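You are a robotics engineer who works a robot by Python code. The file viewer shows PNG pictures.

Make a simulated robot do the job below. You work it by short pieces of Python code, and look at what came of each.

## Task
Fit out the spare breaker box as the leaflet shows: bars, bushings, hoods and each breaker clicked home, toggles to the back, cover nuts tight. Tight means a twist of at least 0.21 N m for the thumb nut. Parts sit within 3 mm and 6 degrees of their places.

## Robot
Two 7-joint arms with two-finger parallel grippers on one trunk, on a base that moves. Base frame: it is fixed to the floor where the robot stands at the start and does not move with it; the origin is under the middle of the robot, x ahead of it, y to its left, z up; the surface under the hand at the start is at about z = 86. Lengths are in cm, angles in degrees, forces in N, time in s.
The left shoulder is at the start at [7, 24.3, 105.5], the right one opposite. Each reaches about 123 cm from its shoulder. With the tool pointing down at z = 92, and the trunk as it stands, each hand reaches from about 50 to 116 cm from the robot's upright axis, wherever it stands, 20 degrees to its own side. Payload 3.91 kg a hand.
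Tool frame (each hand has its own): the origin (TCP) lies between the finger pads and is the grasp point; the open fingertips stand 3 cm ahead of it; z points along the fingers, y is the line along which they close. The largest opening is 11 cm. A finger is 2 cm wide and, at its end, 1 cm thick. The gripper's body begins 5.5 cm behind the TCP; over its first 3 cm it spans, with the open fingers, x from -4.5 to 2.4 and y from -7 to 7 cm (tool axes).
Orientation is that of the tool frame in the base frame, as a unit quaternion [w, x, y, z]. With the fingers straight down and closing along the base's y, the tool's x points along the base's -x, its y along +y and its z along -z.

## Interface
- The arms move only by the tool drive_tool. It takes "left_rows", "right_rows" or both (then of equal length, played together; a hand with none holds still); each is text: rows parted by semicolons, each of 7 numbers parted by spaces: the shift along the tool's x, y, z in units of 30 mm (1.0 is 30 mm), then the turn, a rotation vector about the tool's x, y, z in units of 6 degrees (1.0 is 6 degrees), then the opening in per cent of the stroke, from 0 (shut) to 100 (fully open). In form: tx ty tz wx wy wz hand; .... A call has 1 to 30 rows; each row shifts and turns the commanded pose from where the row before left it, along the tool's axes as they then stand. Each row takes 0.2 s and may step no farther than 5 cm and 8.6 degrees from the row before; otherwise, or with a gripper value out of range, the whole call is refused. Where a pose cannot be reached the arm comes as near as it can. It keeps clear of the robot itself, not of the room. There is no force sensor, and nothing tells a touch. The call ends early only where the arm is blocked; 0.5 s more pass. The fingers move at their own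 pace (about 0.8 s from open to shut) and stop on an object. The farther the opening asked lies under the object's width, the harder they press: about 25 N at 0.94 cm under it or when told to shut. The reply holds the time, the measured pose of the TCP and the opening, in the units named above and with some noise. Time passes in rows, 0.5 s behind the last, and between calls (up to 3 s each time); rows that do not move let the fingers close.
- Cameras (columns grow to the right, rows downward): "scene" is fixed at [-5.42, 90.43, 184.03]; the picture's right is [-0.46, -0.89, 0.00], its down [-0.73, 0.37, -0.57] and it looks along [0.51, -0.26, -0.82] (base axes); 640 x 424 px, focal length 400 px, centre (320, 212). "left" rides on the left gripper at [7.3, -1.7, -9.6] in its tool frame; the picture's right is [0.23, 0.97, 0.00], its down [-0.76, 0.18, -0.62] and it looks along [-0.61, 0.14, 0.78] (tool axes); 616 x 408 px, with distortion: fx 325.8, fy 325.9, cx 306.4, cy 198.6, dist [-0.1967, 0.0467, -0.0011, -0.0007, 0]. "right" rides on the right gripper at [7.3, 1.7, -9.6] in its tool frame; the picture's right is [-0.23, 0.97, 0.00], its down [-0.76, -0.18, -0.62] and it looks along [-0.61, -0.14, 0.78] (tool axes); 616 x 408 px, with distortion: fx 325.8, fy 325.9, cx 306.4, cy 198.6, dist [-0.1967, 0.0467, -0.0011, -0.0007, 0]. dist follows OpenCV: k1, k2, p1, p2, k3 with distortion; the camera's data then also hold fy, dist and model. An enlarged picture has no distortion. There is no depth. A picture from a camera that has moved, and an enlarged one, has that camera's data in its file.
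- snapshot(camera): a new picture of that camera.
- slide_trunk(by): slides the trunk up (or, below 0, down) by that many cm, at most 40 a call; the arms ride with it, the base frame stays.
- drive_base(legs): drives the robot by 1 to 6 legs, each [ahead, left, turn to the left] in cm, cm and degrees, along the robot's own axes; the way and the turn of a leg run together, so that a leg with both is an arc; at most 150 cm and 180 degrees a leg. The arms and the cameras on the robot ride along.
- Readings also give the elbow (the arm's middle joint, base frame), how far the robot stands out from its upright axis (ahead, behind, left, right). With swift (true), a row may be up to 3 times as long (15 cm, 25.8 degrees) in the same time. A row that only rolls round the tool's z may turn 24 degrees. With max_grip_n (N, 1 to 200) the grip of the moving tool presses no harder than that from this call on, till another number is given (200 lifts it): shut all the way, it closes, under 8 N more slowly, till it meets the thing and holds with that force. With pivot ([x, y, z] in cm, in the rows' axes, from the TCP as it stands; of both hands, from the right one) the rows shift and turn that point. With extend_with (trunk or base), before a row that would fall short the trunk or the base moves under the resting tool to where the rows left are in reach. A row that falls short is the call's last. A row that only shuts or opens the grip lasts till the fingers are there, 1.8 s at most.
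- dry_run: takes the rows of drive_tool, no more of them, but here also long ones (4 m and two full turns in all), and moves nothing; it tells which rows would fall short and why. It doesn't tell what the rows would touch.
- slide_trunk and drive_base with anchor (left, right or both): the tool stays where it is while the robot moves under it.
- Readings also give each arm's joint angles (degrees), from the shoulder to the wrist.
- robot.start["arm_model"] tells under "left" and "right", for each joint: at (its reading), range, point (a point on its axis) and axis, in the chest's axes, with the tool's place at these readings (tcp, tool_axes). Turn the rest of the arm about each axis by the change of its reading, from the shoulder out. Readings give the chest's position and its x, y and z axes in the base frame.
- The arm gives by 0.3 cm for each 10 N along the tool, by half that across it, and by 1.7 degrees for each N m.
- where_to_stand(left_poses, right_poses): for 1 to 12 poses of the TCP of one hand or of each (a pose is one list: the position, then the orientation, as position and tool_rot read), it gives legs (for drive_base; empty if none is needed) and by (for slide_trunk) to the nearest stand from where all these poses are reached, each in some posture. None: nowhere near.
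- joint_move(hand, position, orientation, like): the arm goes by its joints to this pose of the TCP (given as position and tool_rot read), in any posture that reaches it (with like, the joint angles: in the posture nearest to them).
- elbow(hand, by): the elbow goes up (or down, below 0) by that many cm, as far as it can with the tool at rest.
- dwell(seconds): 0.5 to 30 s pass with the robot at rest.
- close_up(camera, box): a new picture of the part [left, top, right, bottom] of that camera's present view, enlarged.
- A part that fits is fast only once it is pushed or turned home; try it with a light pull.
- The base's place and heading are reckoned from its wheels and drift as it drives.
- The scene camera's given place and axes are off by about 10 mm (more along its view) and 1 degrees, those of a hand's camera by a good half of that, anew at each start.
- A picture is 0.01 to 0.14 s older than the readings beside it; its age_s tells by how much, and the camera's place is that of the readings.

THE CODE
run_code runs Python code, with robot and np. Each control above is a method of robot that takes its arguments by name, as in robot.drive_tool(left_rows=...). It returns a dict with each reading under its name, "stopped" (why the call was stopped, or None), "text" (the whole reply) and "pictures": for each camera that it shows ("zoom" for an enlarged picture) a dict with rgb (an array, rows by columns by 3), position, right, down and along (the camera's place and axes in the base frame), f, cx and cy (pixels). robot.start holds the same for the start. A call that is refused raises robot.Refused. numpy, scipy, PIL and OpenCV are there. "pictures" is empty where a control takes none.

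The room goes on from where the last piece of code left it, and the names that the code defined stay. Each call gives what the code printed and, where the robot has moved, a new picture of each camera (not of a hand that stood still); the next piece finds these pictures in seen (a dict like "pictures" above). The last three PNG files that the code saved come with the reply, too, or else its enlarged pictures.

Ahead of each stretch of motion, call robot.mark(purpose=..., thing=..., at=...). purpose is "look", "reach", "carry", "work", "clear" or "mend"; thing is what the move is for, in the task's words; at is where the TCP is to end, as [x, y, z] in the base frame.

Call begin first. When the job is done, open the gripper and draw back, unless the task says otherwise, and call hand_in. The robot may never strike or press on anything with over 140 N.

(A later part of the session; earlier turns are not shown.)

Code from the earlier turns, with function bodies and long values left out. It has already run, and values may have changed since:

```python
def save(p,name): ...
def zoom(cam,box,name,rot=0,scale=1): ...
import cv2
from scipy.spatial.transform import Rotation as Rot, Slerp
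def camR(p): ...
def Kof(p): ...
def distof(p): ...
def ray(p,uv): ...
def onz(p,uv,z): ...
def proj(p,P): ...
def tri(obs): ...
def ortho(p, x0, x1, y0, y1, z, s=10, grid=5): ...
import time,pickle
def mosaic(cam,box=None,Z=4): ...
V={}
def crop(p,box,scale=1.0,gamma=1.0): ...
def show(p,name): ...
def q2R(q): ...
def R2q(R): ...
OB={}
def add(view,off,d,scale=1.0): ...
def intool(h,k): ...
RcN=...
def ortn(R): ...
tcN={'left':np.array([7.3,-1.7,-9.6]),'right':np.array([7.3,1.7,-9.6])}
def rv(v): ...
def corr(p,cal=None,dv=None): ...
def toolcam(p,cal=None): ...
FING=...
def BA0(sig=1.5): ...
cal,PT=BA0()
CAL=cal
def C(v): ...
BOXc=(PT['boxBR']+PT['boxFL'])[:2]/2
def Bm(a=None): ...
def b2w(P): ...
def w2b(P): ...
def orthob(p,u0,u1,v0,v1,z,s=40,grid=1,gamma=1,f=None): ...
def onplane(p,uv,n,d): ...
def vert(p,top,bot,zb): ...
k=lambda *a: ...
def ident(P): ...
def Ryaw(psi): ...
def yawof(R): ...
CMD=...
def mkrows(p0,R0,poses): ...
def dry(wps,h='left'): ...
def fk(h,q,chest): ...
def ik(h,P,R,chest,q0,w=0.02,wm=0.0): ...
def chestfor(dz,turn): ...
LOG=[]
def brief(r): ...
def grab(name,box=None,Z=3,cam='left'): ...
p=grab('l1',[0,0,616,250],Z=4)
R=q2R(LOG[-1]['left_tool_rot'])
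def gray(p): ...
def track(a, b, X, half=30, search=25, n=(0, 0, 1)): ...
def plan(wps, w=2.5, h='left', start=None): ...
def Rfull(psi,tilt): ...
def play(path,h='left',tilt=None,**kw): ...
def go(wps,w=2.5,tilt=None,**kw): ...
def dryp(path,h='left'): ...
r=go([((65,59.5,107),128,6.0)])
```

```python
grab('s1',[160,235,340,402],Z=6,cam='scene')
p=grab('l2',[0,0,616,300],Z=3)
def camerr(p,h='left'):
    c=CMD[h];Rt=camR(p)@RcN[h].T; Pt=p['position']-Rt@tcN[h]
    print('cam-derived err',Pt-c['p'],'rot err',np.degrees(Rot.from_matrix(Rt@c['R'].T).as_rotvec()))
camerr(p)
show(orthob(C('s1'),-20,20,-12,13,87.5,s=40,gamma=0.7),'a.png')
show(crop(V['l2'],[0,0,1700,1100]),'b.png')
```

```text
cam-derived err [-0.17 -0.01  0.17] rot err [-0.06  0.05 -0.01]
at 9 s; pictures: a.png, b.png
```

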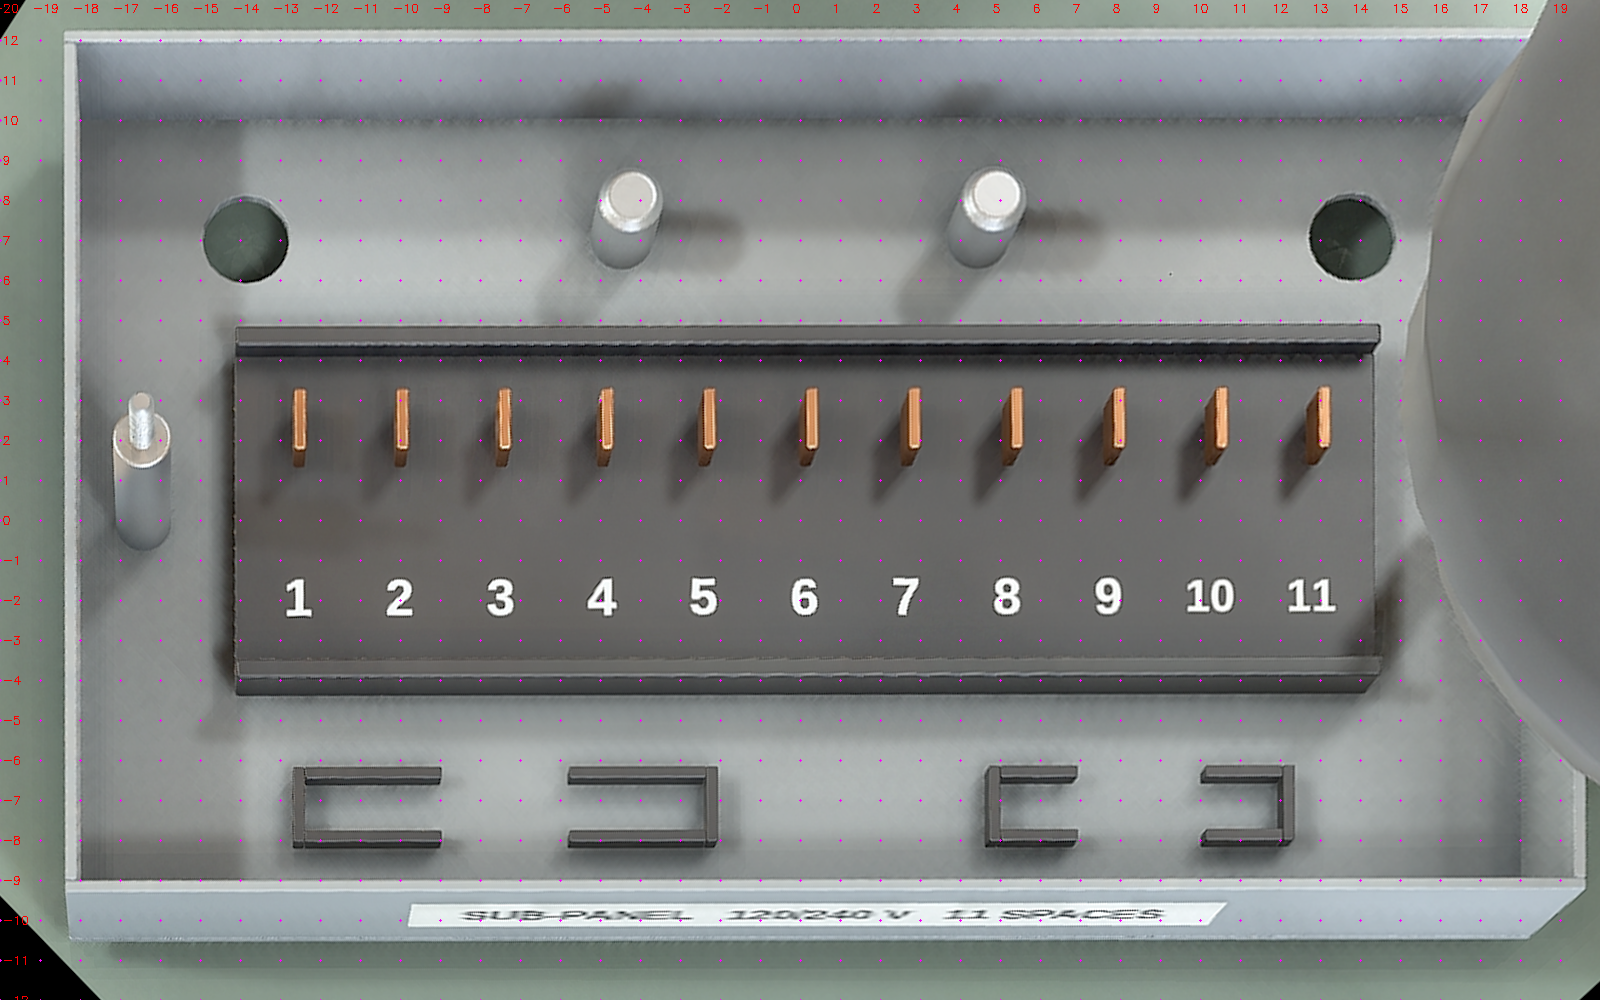

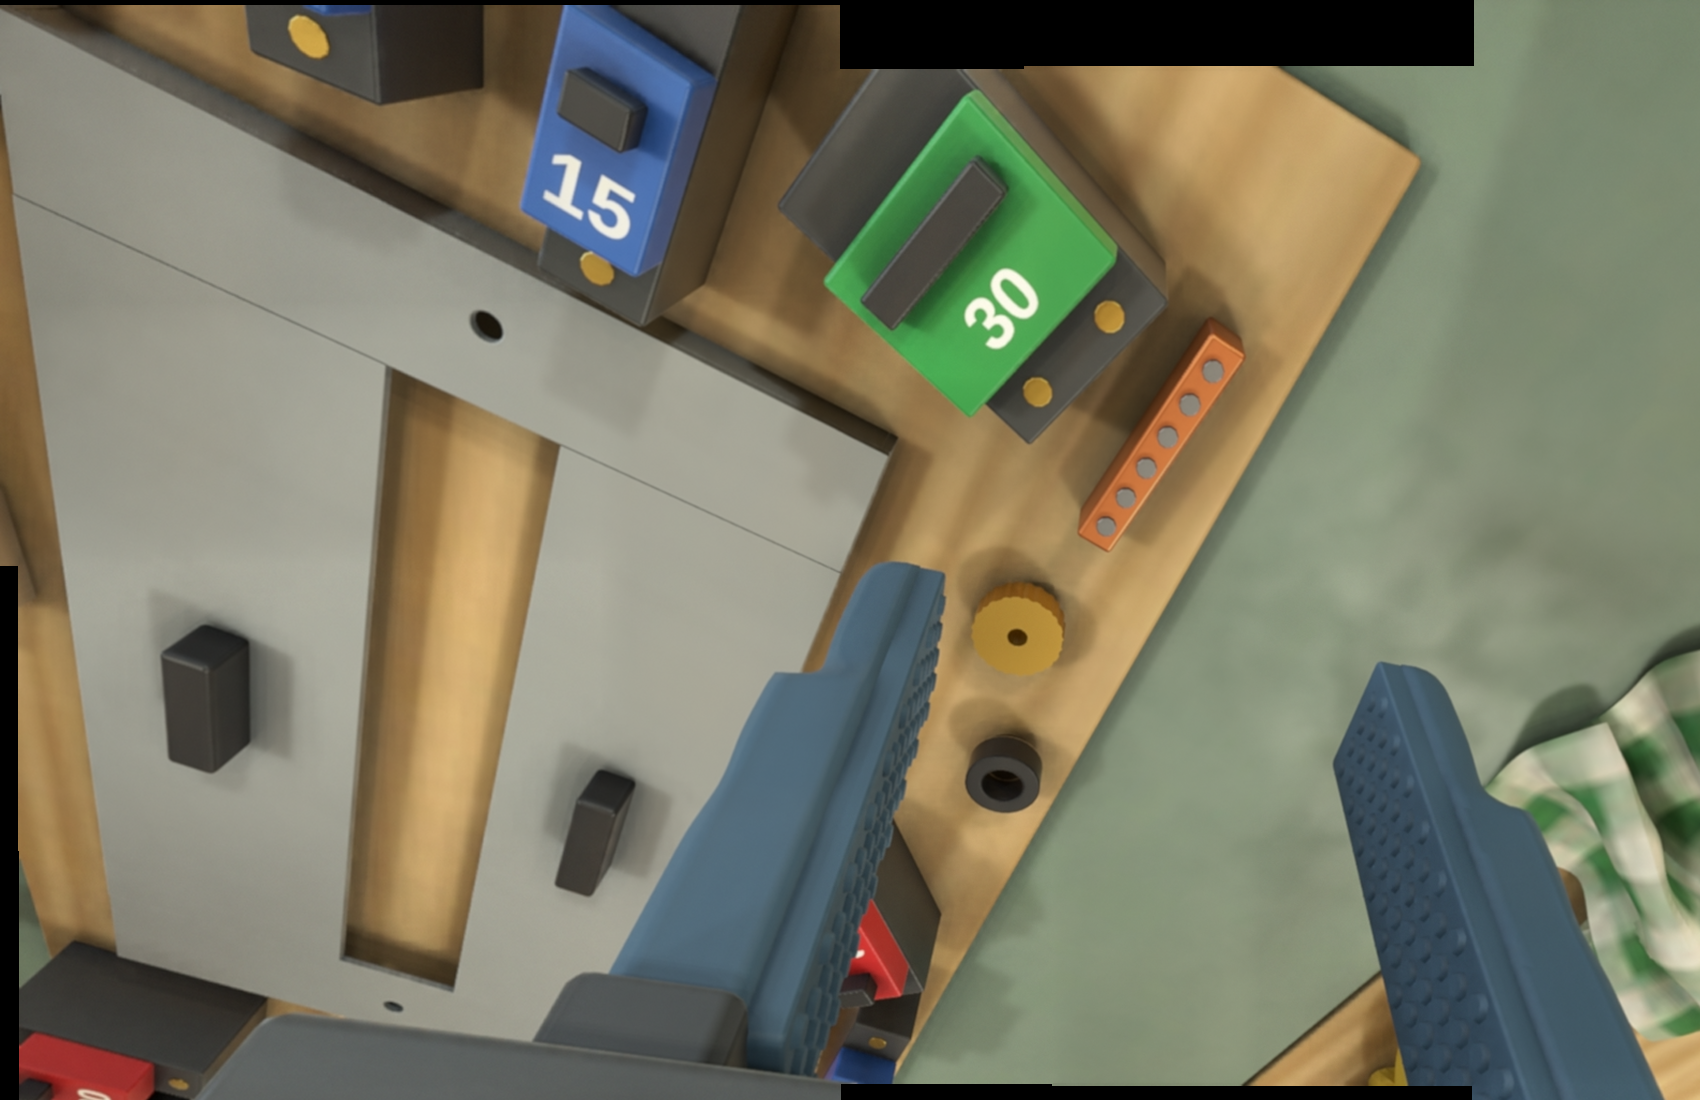

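```python
src=r'''
from scipy.ndimage import map_coordinates, gaussian_filter1d
def prims(kind,S):
    B=lambda x0,x1,y0,y1,z0,z1,use='tv':('box',[x0,x1,y0,y1,z0,z1],use)
    Cy=lambda x,y,r,z0,z1,use='t':('cyl',[x,y,r,z0,z1],use)
    Ci=lambda x,y,r,z:('circ',[x,y,r,z,z],'t')
    Re=lambda x0,x1,y0,y1,z:('rect',[x0,x1,y0,y1,z,z],'t')
    if kind in('brk','brk2'):
        e=0 if kind=='brk' else S['pitch']/2
        w=S['bw']/2+e;L=S['bl']/2;H=S['bh'];cw=S['cw']/2+e;c=S['cl']/2;H2=H+S['ch']
        tw=S['tw']/2 if kind=='brk' else S['tw2']/2
        P=[B(-w,w,-L,L,0,H,'tvb'),B(-cw,cw,-c,c,H,H2,'tv'),B(-tw,tw,S['ty']-S['tl']/2,S['ty']+S['tl']/2,H2,H2+S['th'],'t')]
        return P+[Ci(x,S['sy'],S['sr'],H+S['sz']) for x in([0] if kind=='brk' else [-e,e])]
    if kind in('cop','gry'):
        L=S[kind+'L']/2;w=S['barw']/2;H=S['barh'];n=6 if kind=='cop' else 9
        return [B(-L,L,-w,w,0,H,'tvb')]+[Ci((i-(n-1)/2)*S[kind+'P'],0,S['barsr'],H+S['barsz']) for i in range(n)]
    if kind=='hood': return [Cy(0,0,S['hr'],0,S['hh']-S['hc'],'tbs'),Ci(0,0,S['hr2'],S['hh'])]
    if kind=='bush': return [Cy(0,0,S['ur'],S['us'],S['uh'],'tbs'),Ci(0,0,S['uri'],S['uh']),Cy(0,0,S['usr'],0,S['us'],'')]
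    if kind=='nut': return [Cy(0,0,S['nr'],0,S['nh'],'tb'),Ci(0,0,S['nri'],S['nh'])]
    if kind=='tray': return [B(-S['trL']/2,S['trL']/2,-S['trW']/2,S['trW']/2,-0.8,0,'t')]
    if kind=='cover':
        L=S['cvL']/2;W=S['cvW']/2;H=S['cvH']
        return [B(-L,L,-W,W,0,H,'tv'),Re(-S['wiL']/2,S['wiL']/2,-S['wiW']/2,S['wiW']/2,H)]+[Ci(s*S['cvhx'],0,S['cvhr'],H) for s in(-1,1)]+[B(-S['haL']/2,S['haL']/2,s*S['haY']-S['haW']/2,s*S['haY']+S['haW']/2,H,H+S['haH'],'tvb') for s in(-1,1)]
    if kind=='box':  # z=0 is the floor inside
        L=S['xL']/2;W=S['xW']/2;H=S['xH'];t=S['xt'];P=[B(-L,L,-W,-W+t,-1,H,'t'),B(-L,L,W-t,W,-1,H,'t'),B(-L,-L+t,-W,W,-1,H,'t'),B(L-t,L,-W,W,-1,H,'t'),Re(-L+t,L-t,-W+t,W-t,0)]
        rl=S['rL']/2;ri=S['rWi']/2;ro=S['rWo']/2
        P+=[B(-rl,rl,-ri,ri,0,S['rH'],''),B(-rl,rl,ri,ro,0,S['lipH'],'tb'),B(-rl,rl,-ro,-ri,0,S['lipH'],'tb')]
        P+=[B((i-5)*S['pitch']-S['stw']/2,(i-5)*S['pitch']+S['stw']/2,S['sty']-S['stl']/2,S['sty']+S['stl']/2,S['rH'],S['stH'],'tv') for i in range(11)]
        for k in('g','c'):
            u=S[k+'u'];v=S[k+'v'];l=S[k+'hl']/2;w=S['hw']/2;t2=S['ht'];g=S['hg']/2;h=S['hH']
            for s in(-1,1):
                a,b=sorted([u+s*g,u+s*l]);P+=[B(a,b,v+w,v+w+t2,0,h,'tb'),B(a,b,v-w-t2,v-w,0,h,'tb')]
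                a,b=sorted([u+s*l,u+s*(l+t2)]);P+=[B(a,b,v-w-t2,v+w+t2,0,h,'tb')]
        for s,k in((-1,'1'),(1,'2')):
            P+=[Ci(S['hou'+k],S['hov'+k],S['hor'],0),Cy(S['luu'+k],S['luv'+k],S['lur'],0,S['luH']-0.2,'bs'),Ci(S['luu'+k],S['luv'+k],S['lur2'],S['luH']),
                Cy(s*S['pou'],0,S['por'],0,S['poH'],'tbs'),Cy(s*S['pou'],0,S['sdr'],S['poH'],S['sdH'],'s')]
        return P
def pts_of(P,spec):
    out=[]
    for i,typ,a in spec:
        v=P[i][1]
        if typ=='l': out.append([v[0]+(v[1]-v[0])*a[0],v[2]+(v[3]-v[2])*a[1],v[4]+(v[5]-v[4])*a[2]])
        else: out.append([v[0]+v[2]*np.cos(a[0]),v[1]+v[2]*np.sin(a[0]),v[3]+(v[4]-v[3])*a[1]])
    return np.array(out)
class Rec(dict):
    def __getitem__(s,k): s.used.add(k); return dict.__getitem__(s,k)
MOD={}
def model(kind):
    if kind in MOD: return MOD[kind]
    S=Rec(PAR);S.used=set();P=prims(kind,S);names=sorted(S.used);spec=[];tan=[];sil=[]
    for i,(typ,v,use) in enumerate(P):
        if typ in('box','rect'):
            d=[v[1]-v[0],v[3]-v[2],v[5]-v[4]]
            def line(ax,fix):
                L=d[ax];m=min(0.18,L*0.4);n=max(1,int(min((L-2*m)/0.25,4+L/0.7)))
                for t in((np.arange(n)+.5)/n*(L-2*m)+m)/L:
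                    a=list(fix);a[ax]=t;spec.append((i,'l',a));tan.append(np.eye(3)[ax]);sil.append(0)
            for zz in[1]*('t' in use)+[0]*('b' in use):
                for s in(0,1): line(0,[0,s,zz]);line(1,[s,0,zz])
            if 'v' in use:
                for s in(0,1):
                    for s2 in(0,1): line(2,[s,s2,0])
        else:
            n=int(np.clip(v[2]*30,12,36))
            for zz in[1]*('t' in use)+[0]*('b' in use):
                for a in np.arange(n)*2*np.pi/n: spec.append((i,'c',(a,zz)));tan.append([-np.sin(a),np.cos(a),0]);sil.append(0)
            if 's' in use:
                for a in np.arange(48)*2*np.pi/48:
                    for zz in(.2,.35,.5,.65,.8): spec.append((i,'c',(a,zz)));tan.append([0,0,1]);sil.append(1)
    X0=pts_of(P,spec);D=[]
    for n in names:
        S2=dict(PAR);S2[n]+=1e-3;D.append((pts_of(prims(kind,S2),spec)-X0)/1e-3)
    nrm=np.array([[np.cos(s[2][0]),np.sin(s[2][0]),0] if s[1]=='c' else [0,0,0] for s in spec])
    MOD[kind]=dict(X0=X0,D=np.array(D),names=names,S0=np.array([PAR[n] for n in names]),tan=np.array(tan,float),sil=np.array(sil,bool),nrm=nrm,pid=np.array([s[0] for s in spec]),spec=spec)
    return MOD[kind]
def localpts(kind,par,idx=slice(None)):
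    m=model(kind);return m['X0'][idx]+np.tensordot(np.array([par[n] for n in m['names']])-m['S0'],m['D'][:,idx],1)
def val(x,par): return par[x] if isinstance(x,str) else x
def toolpose(v,par=None):
    par=par or PAR;p=V[v];h=p['cam'];Rt=camR(p)@RcN[h].T;Pt=np.array(p['position'])-Rt@tcN[h]
    d=np.array([par.get(v+'.%d'%i,0) for i in range(6)]);return Pt+d[:3],rv(d[3:])@Rt
def camof(v,par=None):
    par=par or PAR;p=V[v];h=p['cam'];c=np.array([par[h+'.%d'%i] for i in range(6)])
    if h=='scene': R=camR(p);return np.array(p['position'])+R@c[:3],R@rv(c[3:])
    Pt,Rt=toolpose(v,par);return Pt+Rt@(tcN[h]+RcN[h]@c[:3]),Rt@RcN[h]@rv(c[3:])
def C(v):
    o,R=camof(v);q=dict(V[v]);q.update(position=o,right=R[:,0],down=R[:,1],along=R[:,2]);return q
FLIP=np.diag([1.,-1,-1])
def objpose(o,v=None,par=None):
    par=par or PAR;O=OBJ[o];x=[val(k,par) for k in O['pose']]
    P=np.array(x[:3],float);R=rv([x[3],x[4],0])@rv([0,0,x[5]])
    if O['parent']=='tool':
        Pt,Rt=toolpose(v,par);Rt=Rt@FLIP;return Pt+Rt@P,Rt@R
    if O['parent']:
        Pp,Rp=objpose(O['parent'],v,par);return Pp+Rp@P,Rp@R
    return P,R
def objpars(o):
    O=OBJ[o];n=[k for k in O['pose'] if isinstance(k,str)]
    return n+(objpars(O['parent']) if O['parent'] not in(None,'tool') else [])
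def setp(n,v,s=None,mean=None):
    PAR[n]=float(v)
    if s is not None: PRI[n]=(float(v if mean is None else mean),s)
def newobj(name,kind,pose,sig,parent=None):
    ps=[]
    for i,(x,s) in enumerate(zip(pose,sig)):
        if s: k=name+'.'+['x','y','z','rx','ry','a'][i];setp(k,x,s);ps.append(k)
        else: ps.append(x)
    OBJ[name]=dict(kind=kind,pose=ps,parent=parent)
def fingerprims(op):
    P=[('box',[-5,2.6,-7.5,7.5,-14,-5.3],'')]
    for s in(-1,1):
        for (t,z0,z1,w) in((1.2,0,3.08,1.08),(1.65,-4.2,0.5,1.1),(2.2,-6,-4.0,1.6)):
            a,b=sorted([s*(op/2-0.06),s*(op/2+t)]);P.append(('box',[-w,w,a,b,z0,z1],''))
    return P
def hit(o,X,P,shr):
    d=X-o;d=np.where(np.abs(d)<1e-9,1e-9,d);L=np.linalg.norm(d,axis=1);h=np.zeros(len(X),bool)
    for typ,v,_ in P:
        if typ=='box':
            lo=np.array(v[0::2])+shr;hi=np.array(v[1::2])-shr;a=(lo-o)/d;b=(hi-o)/d
            t0=np.minimum(a,b).max(1);t1=np.maximum(a,b).min(1)
        elif typ=='cyl':
            oc=o[:2]-v[:2];A=(d[:,:2]**2).sum(1);Bq=d[:,:2]@oc;Cq=oc@oc-(v[2]-shr)**2;disc=Bq*Bq-A*Cq;sq=np.sqrt(np.maximum(disc,0))
            a=(v[3]+shr-o[2])/d[:,2];b=(v[4]-shr-o[2])/d[:,2]
            t0=np.maximum((-Bq-sq)/A,np.minimum(a,b));t1=np.where(disc>0,np.minimum((-Bq+sq)/A,np.maximum(a,b)),-1)
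        else: continue
        h|=(t0<t1)&(t0<1-0.02/L)&(t1>0)
    return h
def pix(v,o,R,X):
    p=V[v];c=(X-o)@R;z=np.maximum(c[:,2],1e-3);return np.c_[p['f']*c[:,0]/z+p['cx'],p['f']*c[:,1]/z+p['cy']],c[:,2]
def visible(v,ob):
    p=V[v];o,R=camof(v);kind=OBJ[ob]['kind'];m=model(kind);Po,Ro=objpose(ob,v)
    X=Po+localpts(kind,PAR)@Ro.T;uv,z=pix(v,o,R,X);H,W=p['rgb'].shape[:2]
    ok=(z>3)&(uv[:,0]>14)&(uv[:,1]>14)&(uv[:,0]<W-14)&(uv[:,1]<H-14)
    d=(X-o)@Ro;dn=d[:,:2]/np.linalg.norm(d[:,:2],axis=1)[:,None]
    ok&=~m['sil']|(np.abs((dn*m['nrm'][:,:2]).sum(1))<0.066)
    idx=np.where(ok)[0]
    if len(idx)==0: return idx,uv,z,X
    if 'valid' not in p:
        vm=(p['rgb'].max(2)>0).astype(np.uint8);vm=cv2.morphologyEx(vm,cv2.MORPH_CLOSE,np.ones((9,9),np.uint8))
        for poly in p.get('mask',[]): cv2.fillPoly(vm,[np.array(poly,np.int32)],0)
        p['valid']=cv2.erode(vm,np.ones((21,21),np.uint8))
    idx=idx[p['valid'][uv[idx,1].astype(int),uv[idx,0].astype(int)]>0]
    for o2 in p['objs']:
        if len(idx)==0: break
        k2=OBJ[o2]['kind']
        if k2=='tray': continue
        P2,R2=objpose(o2,v)
        idx=idx[~hit((o-P2)@R2,(X[idx]-P2)@R2,prims(k2,PAR),0.012)]
    if p['cam']!='scene' and len(idx):
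        Pt,Rt=toolpose(v);idx=idx[~hit((o-Pt)@Rt,(X[idx]-Pt)@Rt,fingerprims(p['op']),0)]
    return idx,uv,z,X
MEAS={}
def measure(v,ob,rng=0.2,thr=5):
    p=V[v];idx,uv,z,X=visible(v,ob);MEAS.pop((v,ob),None)
    if len(idx)<3: return
    o,R=camof(v);m=model(OBJ[ob]['kind']);Po,Ro=objpose(ob,v)
    t=pix(v,o,R,X[idx]+0.02*m['tan'][idx]@Ro.T)[0]-uv[idx];tl=np.linalg.norm(t,axis=1);t/=tl[:,None];n=np.c_[-t[:,1],t[:,0]]
    ppc=p['f']/z[idx];rp=np.clip(rng*ppc,2.5,60);M=int(rp.max())+5;s=np.arange(-M,M+.01,0.5)
    prof=0
    for k in(-2,-1,0,1,2):
        q=uv[idx][:,None]+n[:,None]*s[None,:,None]+t[:,None]*k*np.clip(ppc*0.02,0.6,2)[:,None,None]
        prof=prof+cv2.remap(p['rgb'],q[...,0].astype(np.float32),q[...,1].astype(np.float32),cv2.INTER_CUBIC,borderMode=cv2.BORDER_REPLICATE).astype(np.float32)/5
    g=np.linalg.norm(gaussian_filter1d(prof,2.2,axis=1,order=1),axis=2)*2
    pk=np.zeros_like(g,bool);pk[:,1:-1]=(g[:,1:-1]>=g[:,:-2])&(g[:,1:-1]>g[:,2:])
    sc=g*pk*np.exp(-0.5*(s[None]/(rp[:,None]*0.7))**2)*(np.abs(s)[None]<=rp[:,None]);j=sc.argmax(1).clip(1,len(s)-2);ar=np.arange(len(idx))
    a,b,c=g[ar,j-1],g[ar,j],g[ar,j+1];off=s[j]+0.25*(a-c)/np.minimum(a-2*b+c,-1e-6)
    ok=(sc[ar,j]>0)&(b>thr)&(tl>0.02*ppc*0.25)
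    if ok.sum()<3: return
    sig=np.sqrt(0.7**2+(0.015*ppc)**2)*np.sqrt(1+(12/np.maximum(b,1))**2)
    MEAS[(v,ob)]=dict(idx=idx[ok],m=(uv[idx]+n*off[:,None])[ok],n=n[ok],sig=sig[ok],ppc=ppc[ok])
def blockres(key,par):
    v,ob=key;M=MEAS[key];o,R=camof(v,par)
    if ob=='fing':
        Pt,Rt=toolpose(v,par);op=V[v]['op']
        X=Pt+np.array([[sx*par['fw'],sy*(op/2+par['fd']),par['fz']] for sx,sy,_ in M['L']])@Rt.T
        return ((pix(v,o,R,X)[0]-np.array([l[2] for l in M['L']]))/M['sig']).ravel()
    Po,Ro=objpose(ob,v,par);X=Po+localpts(OBJ[ob]['kind'],par,M['idx'])@Ro.T
    return ((pix(v,o,R,X)[0]-M['m'])*M['n']).sum(1)/M['sig']
def blockpars(key):
    v,ob=key;h=V[v]['cam'];n=[h+'.%d'%i for i in range(6)]
    if h!='scene': n+=[v+'.%d'%i for i in range(6)]
    return n+(['fw','fd','fz'] if ob=='fing' else objpars(ob)+model(OBJ[ob]['kind'])['names'])
def solve(keys,free,iters=3,k=1.5,quiet=True):
    allp=[]
    for key in keys: allp+=blockpars(key)
    names=[n for n in dict.fromkeys(allp) if n in PRI and free(n)];ix={n:i for i,n in enumerate(names)}
    for it in range(iters):
        A=np.diag([1/PRI[n][1]**2 for n in names]);b=np.array([(PRI[n][0]-PAR[n])/PRI[n][1]**2 for n in names]);rs=[]
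        for key in keys:
            ns=[n for n in dict.fromkeys(blockpars(key)) if n in ix]
            if not ns: continue
            r=blockres(key,PAR);J=[];par=dict(PAR)
            for n in ns: par[n]+=1e-3;J.append((blockres(key,par)-r)/1e-3);par[n]=PAR[n]
            J=np.array(J).T;w=(1/(1+(r/k)**2))*(1 if key[1]=='fing' else 0.3);ii=[ix[n] for n in ns]
            A[np.ix_(ii,ii)]+=J.T@(J*w[:,None]);b[ii]-=J.T@(w*r);rs.append(r)
        d=np.linalg.solve(A,b)
        for n in names: PAR[n]+=d[ix[n]]
    sd=np.sqrt(np.diag(np.linalg.inv(A)));SD.update(zip(names,sd));r=np.concatenate(rs)
    if not quiet: print('n',len(r),'med',round(float(np.median(np.abs(r))),2),'npar',len(names))
def fit(views,free,rngs=(0.3,0.15,0.08),objs=None,quiet=True,iters=3,extra=()):
    for rng in rngs:
        for v in views:
            for ob in V[v]['objs']:
                if objs is None or ob in objs: measure(v,ob,rng)
        keys=[k for k in MEAS if k[0] in views and (k[1]=='fing' or (k[1] in V[k[0]]['objs'] and (objs is None or k[1] in objs)))]
        solve(keys+[k for k in extra if k not in keys],free,iters,k=max(1.5,rng*12),quiet=quiet)
def overlay(v,box=None,scale=1.0,gamma=0.8,objs=None,meas=False):
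    p=V[v];H,W=p['rgb'].shape[:2];box=box or [0,0,W,H];im=np.ascontiguousarray(crop(p,box,scale,gamma)['rgb'])
    for ob in objs or p['objs']:
        idx,uv,z,X=visible(v,ob)
        for q in (uv[idx]-box[:2])*scale: cv2.circle(im,(int(q[0]*16),int(q[1]*16)),20,(255,0,255),-1,cv2.LINE_AA,4)
    return im
def around(v,P,r,size=800,**kw):
    o,R=camof(v);uv,z=pix(v,o,R,np.array(P,float).reshape(1,3));rp=r*V[v]['f']/z[0];u,w=uv[0]
    return overlay(v,[u-rp,w-rp,u+rp,w+rp],size/(2*rp),**kw)
def regview(v,op=None,objs=None):
    p=V[v];p['objs']=list(objs if objs is not None else NOW)
    if p['cam']!='scene':
        p['op']=op if op is not None else p['read'][p['cam']+'_opening']
        for i in range(6): setp(v+'.%d'%i,0,0.1 if i<3 else 0.1)
'''
open('lib1.py','w').write(src);exec(src)
PAR={};PRI={};OBJ={};SD={}
for h,sg in(('scene',[1,1,2,1,1,1]),('left',[.6,.6,1,.6,.6,.6]),('right',[.6,.6,1,.6,.6,.6])):
    for i in range(6): setp(h+'.%d'%i,CAL[h][i],sg[i],0)
setp('fw',0.95,0.04);setp('fd',0.1,0.06);setp('fz',2.99,0.05)
shape=dict(pitch=2.54,bw=2.45,bl=7.5,bh=4.05,cw=2.45,cl=4.0,ch=1.4,tw=1.2,tw2=3.6,tl=0.9,ty=0.8,th=0.6,sy=-2.95,sr=0.37,sz=0.08,
 copL=6.9,gryL=9.8,barw=1.1,barh=1.45,copP=1.05,gryP=1.05,barsr=0.31,barsz=0.12,hr=1.2,hh=2.4,hc=0.15,hr2=1.05,ur=1.3,us=0.7,uh=2.06,uri=0.7,usr=1.0,nr=1.5,nh=1.7,nri=0.3,
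 trL=59.5,trW=36.4,cvL=36.7,cvW=20.7,cvH=1.4,wiL=28.2,wiW=4.3,cvhx=16.5,cvhr=0.4,haL=5.5,haW=1.2,haY=5.7,haH=1.8,
 xL=36.5,xW=20.6,xH=3.6,xt=0.3,rL=28.4,rWi=7.7,rWo=8.6,rH=0.6,lipH=1.2,stw=0.3,stl=1.6,sty=1.9,stH=1.7,gu=-7.4,gv=-7.25,cu=8.4,cv=-7.25,ghl=10.0,chl=7.1,hw=1.3,ht=0.3,hg=3.2,hH=0.45,
 hou1=-13.85,hov1=7.0,hou2=13.8,hov2=7.05,hor=1.07,luu1=-4.45,luv1=7.05,luu2=4.45,luv2=7.05,lur=0.78,lur2=0.58,luH=2.0,pou=16.45,por=0.7,poH=4.7,sdr=0.3,sdH=6.8)
for k,x in shape.items(): setp(k,x,0.3)
setp('ztray',87.29,0.5)
def brk(name,screw,a,kind='brk'):
    c=np.array(screw[:2])+2.95*np.array([np.cos(np.radians(a)),np.sin(np.radians(a))]);newobj(name,kind,[c[0],c[1],'ztray',0,0,a-90],[1,1,0,0,0,10])
for n,a in dict(b1=106,b2=118,b3=33,b4=-66,r1=-30,r2=116,r3=205,y1=63,y2=37).items(): brk(n,PT[n+'s'],a)
brk('gr',(PT['g1s']+PT['g2s'])/2,185.5,'brk2')
T=[1,1,0,0,0,10];T2=[1,1,0,0,0,0]
newobj('cop','cop',[66.98,57.99,'ztray',0,0,107.9-180],T);newobj('gry','gry',[45.45,29.48,'ztray',0,0,118.3-180],T)
s=C('s0') if 'objs' in V['s0'] else corr(V['s0'])
for n,P in dict(hoodA=onz(s,(1276,736),89.7),hoodB=PT['hoodB']).items(): newobj(n,'hood',[P[0],P[1],'ztray',0,0,0],T2)
for n,P in dict(bushA=PT['bushA'],bushB=onz(s,(1323,691),89.35)).items(): newobj(n,'bush',[P[0],P[1],'ztray',0,0,0],T2)
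newobj('nutA','nut',[68.83,50.64,'ztray',0,0,0],T2)
c=(PT['trayBL']+PT['trayFR'])/2;newobj('tray','tray',[c[0],c[1],'ztray',0,0,24.75-90],T)
c=(PT['covBL']+PT['covFR'])/2;newobj('cover','cover',[c[0],c[1],'ztray',0,0,21.75-90],T)
newobj('box','box',[BOXc[0],BOXc[1],87.5,0,0,18.85-90],[1,1,1,0,0,5])
NOW=list(OBJ)
V['s0']['mask']=[[(610,0),(935,0),(935,640),(1000,1070),(1100,1100),(1100,1420),(780,1420),(775,1120),(688,830),(665,420),(610,250)]]
V['s1']['mask']=[[(640,0),(660,100),(720,190),(830,250),(1100,250),(1100,0)]]
for v in('s0','s1'): regview(v)
regview('l0',11.0);regview('r0',11.0);regview('l1',11.0);regview('l2',6.0)
for v,op,L in FING: MEAS[(v,'fing')]=dict(L=L,sig=3.)
MEAS[('l2','fing')]=dict(L=[(1,-1,(945,573)),(1,1,(1381,661)),(-1,1,(1333,765))],sig=2.5)
show(overlay('s0',[900,50,1750,950],1.6),'a.png');show(overlay('l2',[0,0,1600,1100],0.9),'b.png');show(overlay('s1',None,1.4,0.65),'c.png')
```

```text
at 9 s; pictures: a.png, b.png, c.png
```

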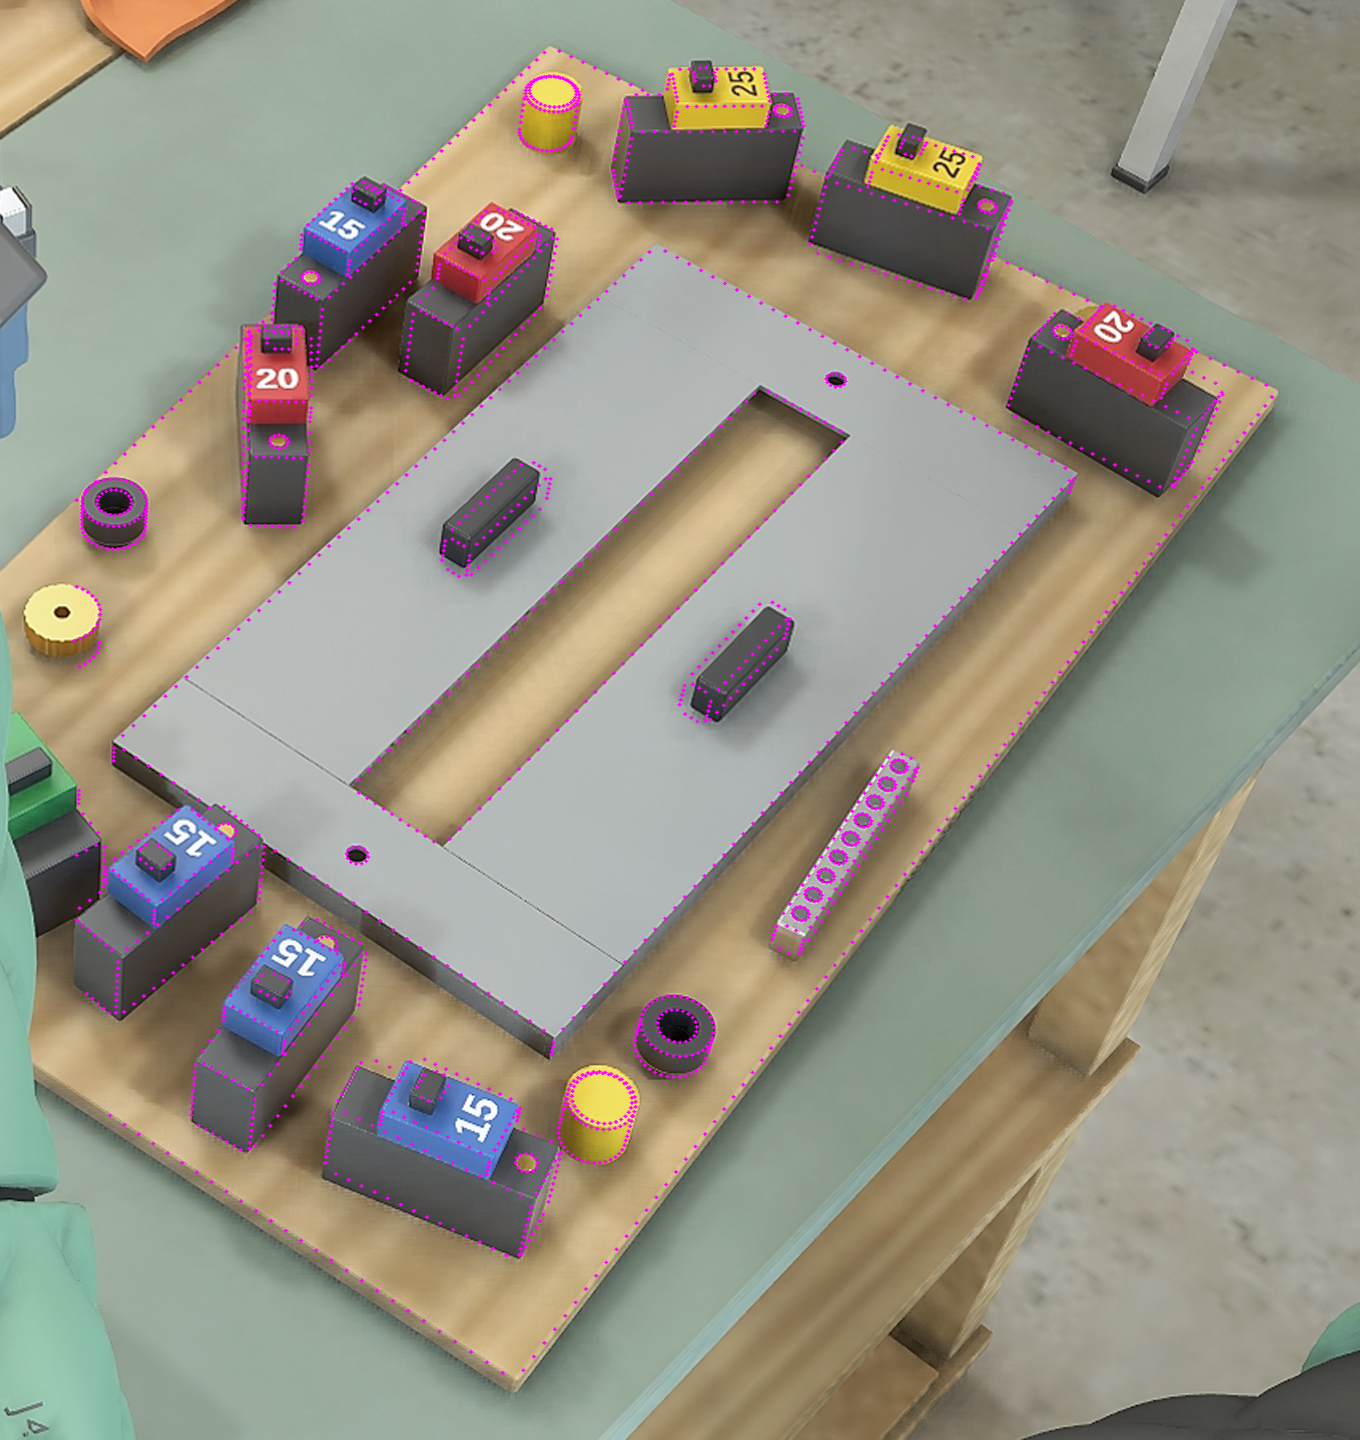

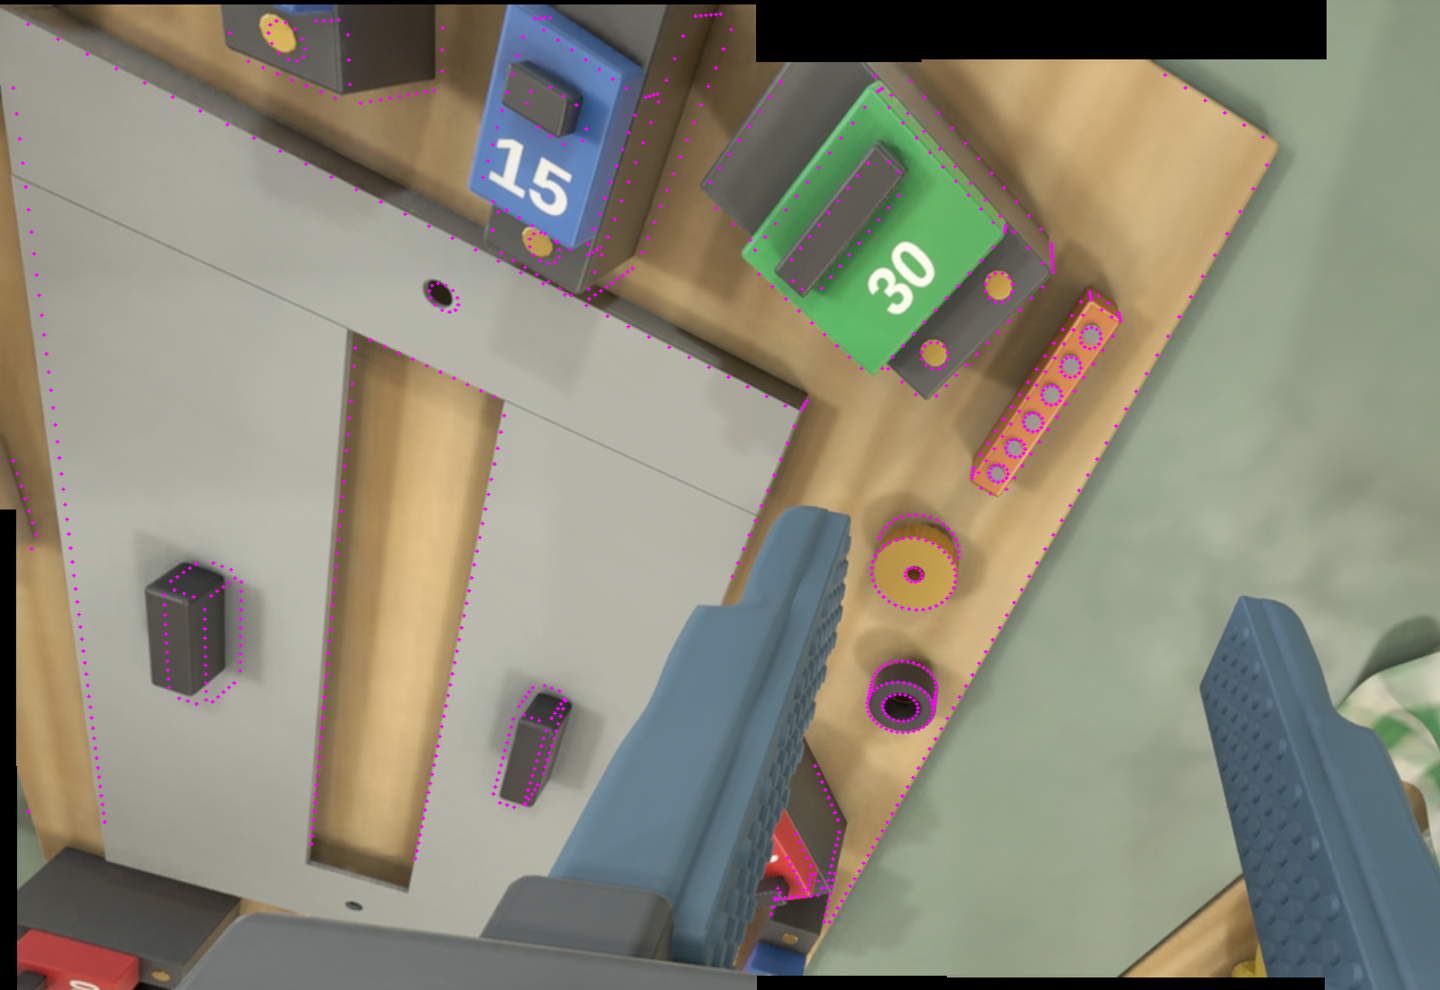

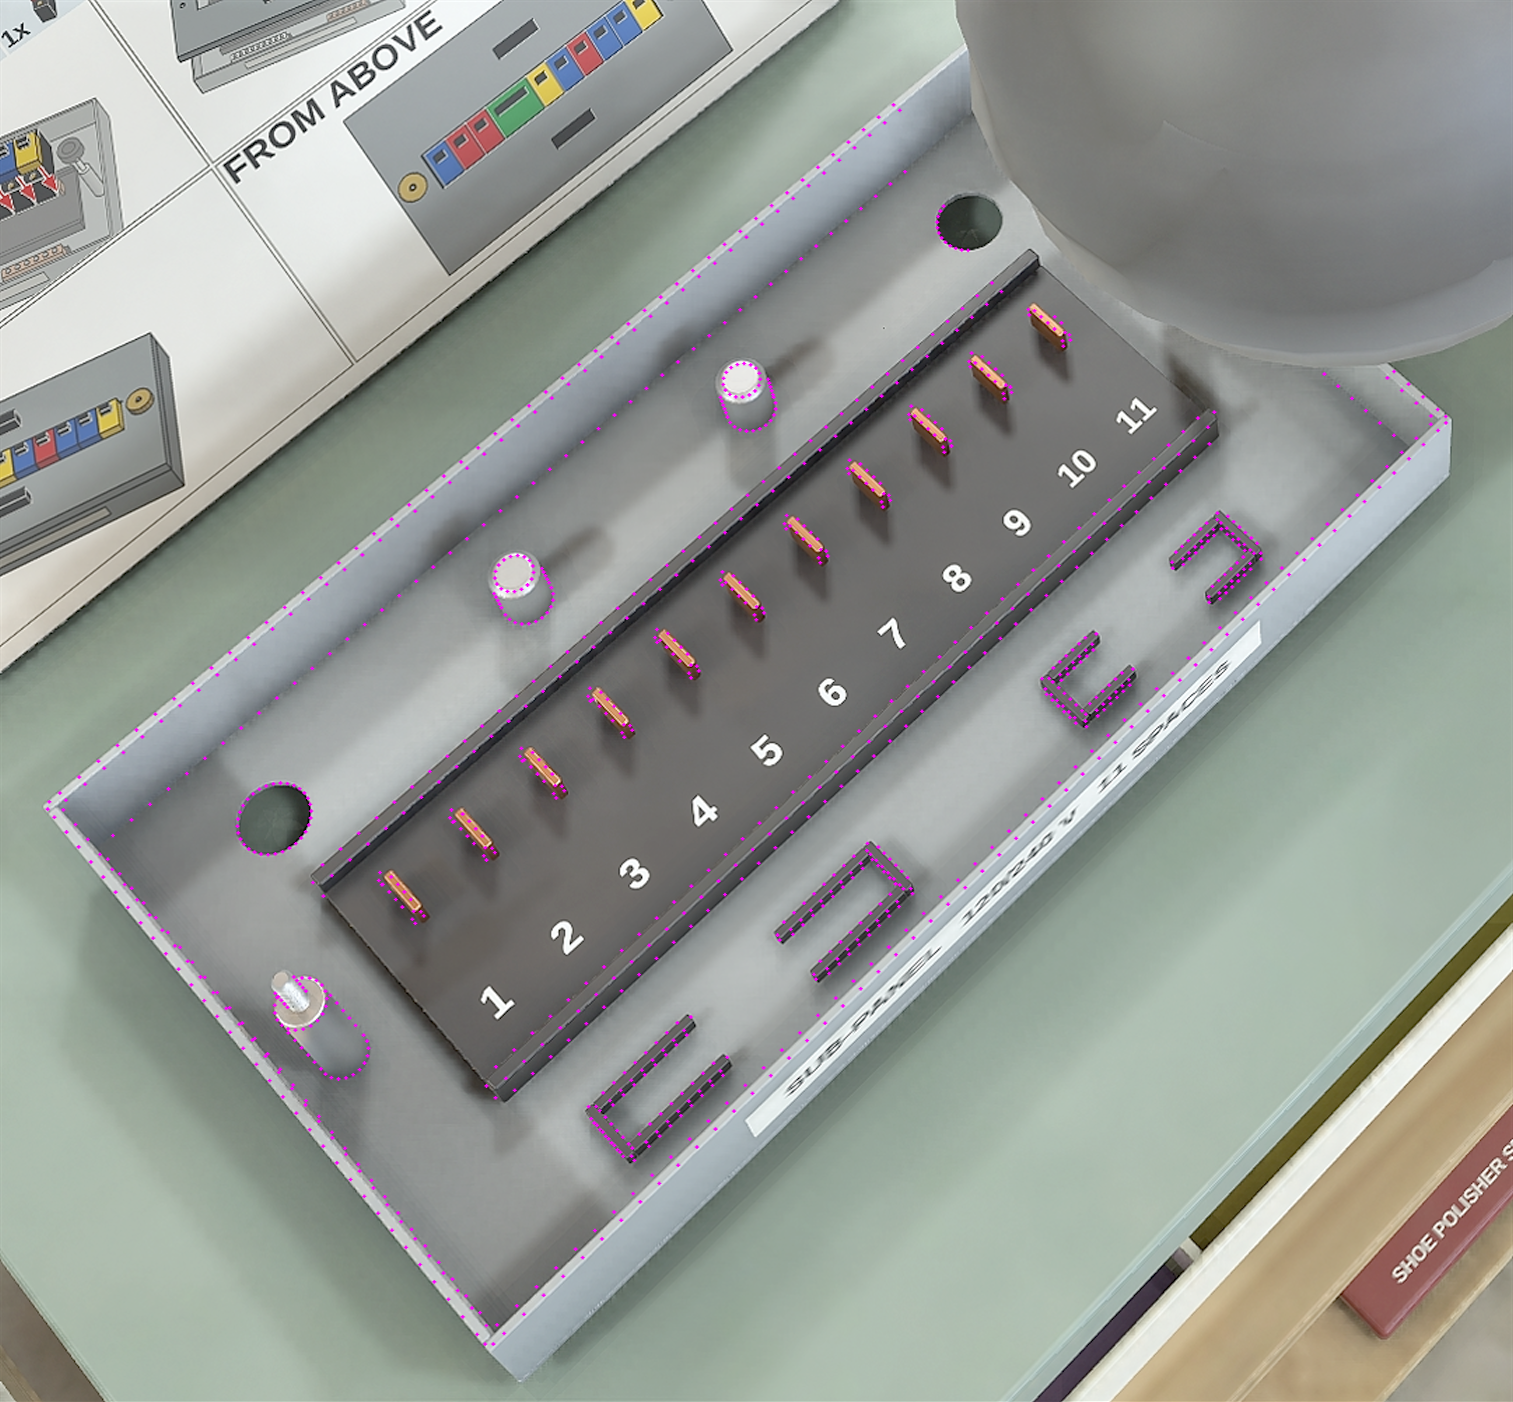

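```python
for k,x in dict(haY=6.15,haL=5.0,nh=1.3,hh=2.55,cw=2.4).items(): setp(k,x,0.3)
setp('r3.a',PAR['r3.a']-4,10);setp('b3.a',PAR['b3.a']+2,10)
V['s1']['mask']=[[(680,0),(690,90),(745,170),(830,235),(960,265),(1100,230),(1100,0)]];V['s1'].pop('valid')
V['s0']['mask']=[[(610,0),(925,0),(905,400),(925,640),(1000,1070),(1100,1100),(1100,1420),(790,1420),(780,1120),(692,830),(670,420),(610,250)]];V['s0'].pop('valid')
t0=time.time()
fit(['l2','l1'],lambda n:n[:3] in('l2.','l1.'),(0.4,0.25),quiet=False)
ALLV=['s0','s1','l0','l1','l2','r0']
fit(ALLV,lambda n:n not in shape,(0.35,0.2),quiet=False)
fit(ALLV,lambda n:True,(0.2,0.12,0.08,0.06),quiet=False);print(time.time()-t0)
def pp(names,nd=3): print(' '.join('%s=%.*f(%.0f)'%(n,nd,PAR[n],1000*SD.get(n,0)) for n in names))
pp(shape,2);pp([h+'.%d'%i for h in('scene','left') for i in range(6)]+['fw','fd','fz','ztray'])
for v in('l0','l1','l2'): pp([v+'.%d'%i for i in range(6)])
for o in OBJ: pp(objpars(o),2)
show(overlay('l2',[400,0,1400,900],1.1),'b.png')
```

```text
n 2118 med 2.11 npar 12
n 1979 med 1.76 npar 12
n 8778 med 1.14 npar 102
n 8632 med 0.87 npar 102
n 8647 med 0.33 npar 190
n 8674 med 0.28 npar 190
n 8645 med 0.27 npar 190
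n 8621 med 0.27 npar 190
6.853996276855469
pitch=2.52(5) bw=2.37(7) bl=7.49(14) bh=4.09(13) cw=2.40(7) cl=4.15(10) ch=1.47(9) tw=1.20(16) tw2=3.73(34) tl=0.86(10) ty=0.84(6) th=0.90(11) sy=-2.98(7) sr=0.35(3) sz=0.09(10) copL=6.83(26) gryL=9.83(104) barw=1.11(10) barh=1.63(37) copP=1.07(4) gryP=1.04(7) barsr=0.28(4) barsz=0.28(20) hr=1.28(7) hh=2.71(31) hc=0.20(26) hr2=1.16(10) ur=1.32(6) us=0.73(26) uh=1.87(19) uri=0.75(8) usr=1.00(300) nr=1.47(6) nh=1.46(37) nri=0.32(8) trL=59.49(105) trW=36.66(66) cvL=36.74(65) cvW=20.86(38) cvH=1.49(15) wiL=28.24(58) wiW=4.45(12) cvhx=16.49(33) cvhr=0.39(11) haL=4.86(26) haW=1.31(8) haY=6.06(12) haH=1.77(14) xL=36.67(68) xW=20.81(39) xH=3.68(22) xt=0.27(4) rL=28.34(75) rWi=7.78(20) rWo=8.70(19) rH=0.60(300) lipH=1.30(22) stw=0.26(9) stl=1.45(20) sty=1.74(25) stH=1.98(52) gu=-7.43(17) gv=-7.23(17) cu=8.45(21) cv=-7.24(18) ghl=10.04(28) chl=7.06(26) hw=1.29(12) ht=0.30(8) hg=3.17(31) hH=0.50(28) hou1=-13.88(29) hov1=7.10(21) hou2=13.89(28) hov2=7.12(18) hor=1.08(7) luu1=-4.44(16) luv1=7.10(24) luu2=4.48(15) luv2=7.10(19) lur=0.77(10) lur2=0.58(8) luH=2.26(30) pou=16.46(31) por=0.69(8) poH=4.96(46) sdr=0.30(15) sdH=6.80(300)
scene.0=0.203(163) scene.1=-1.227(98) scene.2=-0.535(205) scene.3=1.009(34) scene.4=-0.434(66) scene.5=0.072(79) left.0=-0.101(26) left.1=-0.774(38) left.2=0.325(108) left.3=0.355(67) left.4=0.219(85) left.5=-0.055(85) fw=0.959(13) fd=0.108(35) fz=2.987(49) ztray=87.405(123)
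l0.0=-0.032(57) l0.1=-0.007(57) l0.2=0.029(53) l0.3=-0.016(61) l0.4=0.064(65) l0.5=0.038(56)
l1.0=0.067(57) l1.1=0.018(57) l1.2=-0.052(53) l1.3=0.014(61) l1.4=0.009(65) l1.5=-0.047(56)
l2.0=0.011(53) l2.1=-0.065(62) l2.2=0.001(54) l2.3=-0.053(65) l2.4=-0.052(65) l2.5=0.009(57)
b1.x=53.80(70) b1.y=54.03(54) ztray=87.40(123) b1.a=18.36(168)
b2.x=47.27(72) b2.y=53.13(59) ztray=87.40(123) b2.a=28.71(252)
b3.x=40.07(77) b3.y=50.79(66) ztray=87.40(123) b3.a=-53.03(353)
b4.x=79.74(84) b4.y=31.01(68) ztray=87.40(123) b4.a=-157.13(136)
r1.x=73.66(76) r1.y=38.33(58) ztray=87.40(123) r1.a=-117.00(126)
r2.x=75.88(83) r2.y=26.97(69) ztray=87.40(123) r2.a=22.62(147)
r3.x=58.76(98) r3.y=6.81(95) ztray=87.40(123) r3.a=109.01(454)
y1.x=79.53(98) y1.y=12.78(88) ztray=87.40(123) y1.a=-25.69(213)
y2.x=71.64(98) y2.y=7.58(92) ztray=87.40(123) y2.a=-56.33(202)
gr.x=60.01(71) gr.y=58.17(53) ztray=87.40(123) gr.a=95.24(132)
cop.x=66.84(74) cop.y=57.97(53) ztray=87.40(123) cop.a=-72.25(147)
gry.x=45.20(81) gry.y=29.63(76) ztray=87.40(123) gry.a=-61.50(205)
hoodA.x=39.54(78) hoodA.y=44.45(70) ztray=87.40(123)
hoodB.x=85.39(100) hoodB.y=17.04(87) ztray=87.40(123)
bushA.x=72.94(75) bushA.y=46.04(56) ztray=87.40(123)
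bushB.x=41.14(78) bushB.y=40.06(70) ztray=87.40(123)
nutA.x=68.94(74) nutA.y=50.54(54) ztray=87.40(123)
tray.x=61.53(74) tray.y=32.81(61) ztray=87.40(123) tray.a=-65.14(96)
cover.x=59.39(74) cover.y=30.92(62) ztray=87.40(123) cover.a=-68.18(97)
box.x=37.90(103) box.y=87.98(94) box.z=87.39(125) box.a=-70.90(96)
at 9 s; pictures: b.png
```

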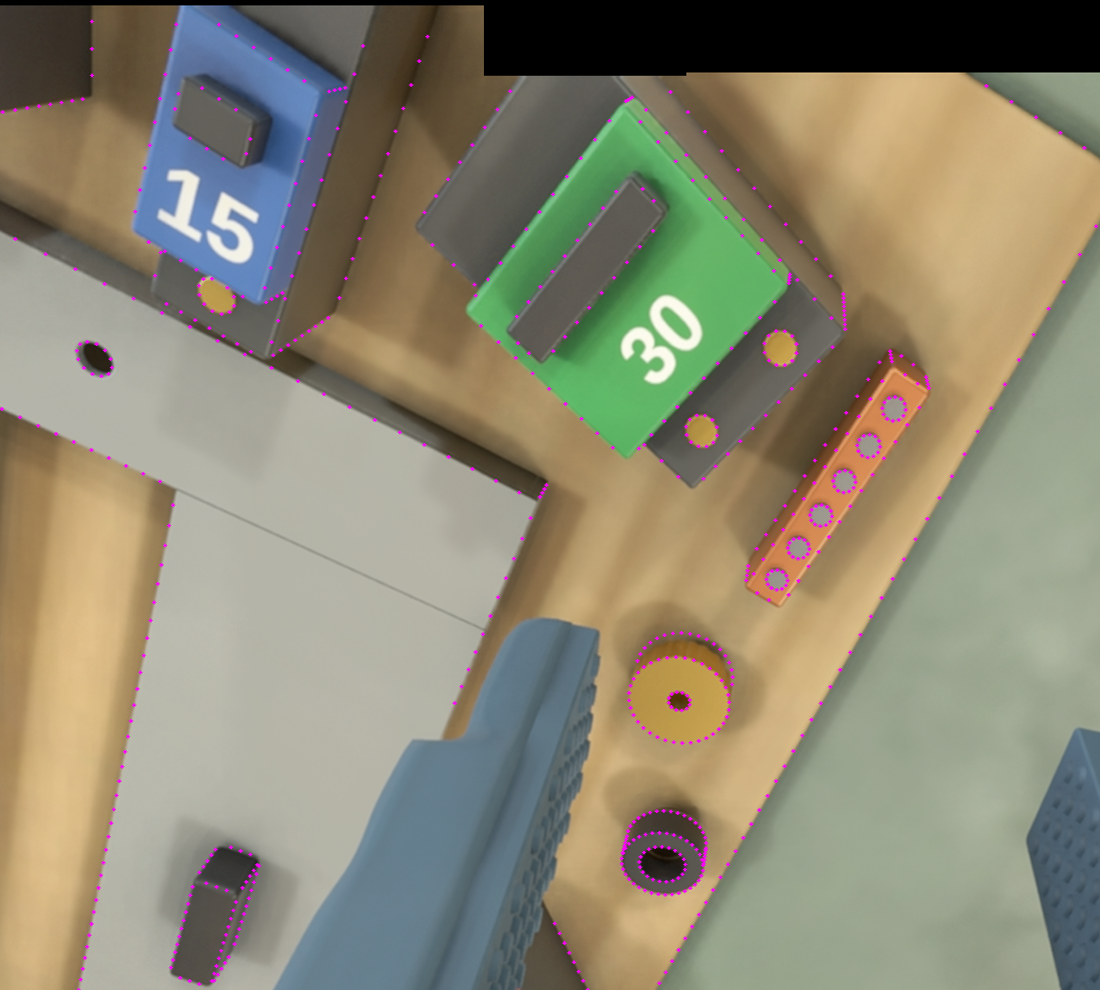

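```python
r=go([((66.75,58.05,100),109,2.2),((66.84,57.97,95.5),107.75,2.2,3)])
p=grab('l3',[60,0,560,260],Z=2);camerr(p);regview('l3',2.2)
fit(['l3'],lambda n:n[:3]=='l3.',(0.3,0.15,0.08),quiet=False);pp(['l3.%d'%i for i in range(6)])
show(overlay('l3',None,1.1),'a.png')
```

```text
t 10.8 stop None pos [66.61, 57.98, 95.69] rot [0.001, 0.588, 0.809, -0.002] open 2.24 
  q [94.2, 73.5, -122.9, 101.3, 84.7, -61.1, -43.2] elbow [25.69, 75.13, 139.64] chest [1.35, 0.57, 140.36] base [-0.57, -0.01, -0.1]
cam-derived err [-0.14 -0.01  0.24] rot err [-0.09  0.04  0.2 ]
n 405 med 0.43 npar 6
n 403 med 0.36 npar 6
n 397 med 0.34 npar 6
l3.0=0.010(8) l3.1=-0.013(8) l3.2=0.063(10) l3.3=-0.053(55) l3.4=0.005(58) l3.5=0.010(36)
at 11 s; pictures: scene, left, a.png
```

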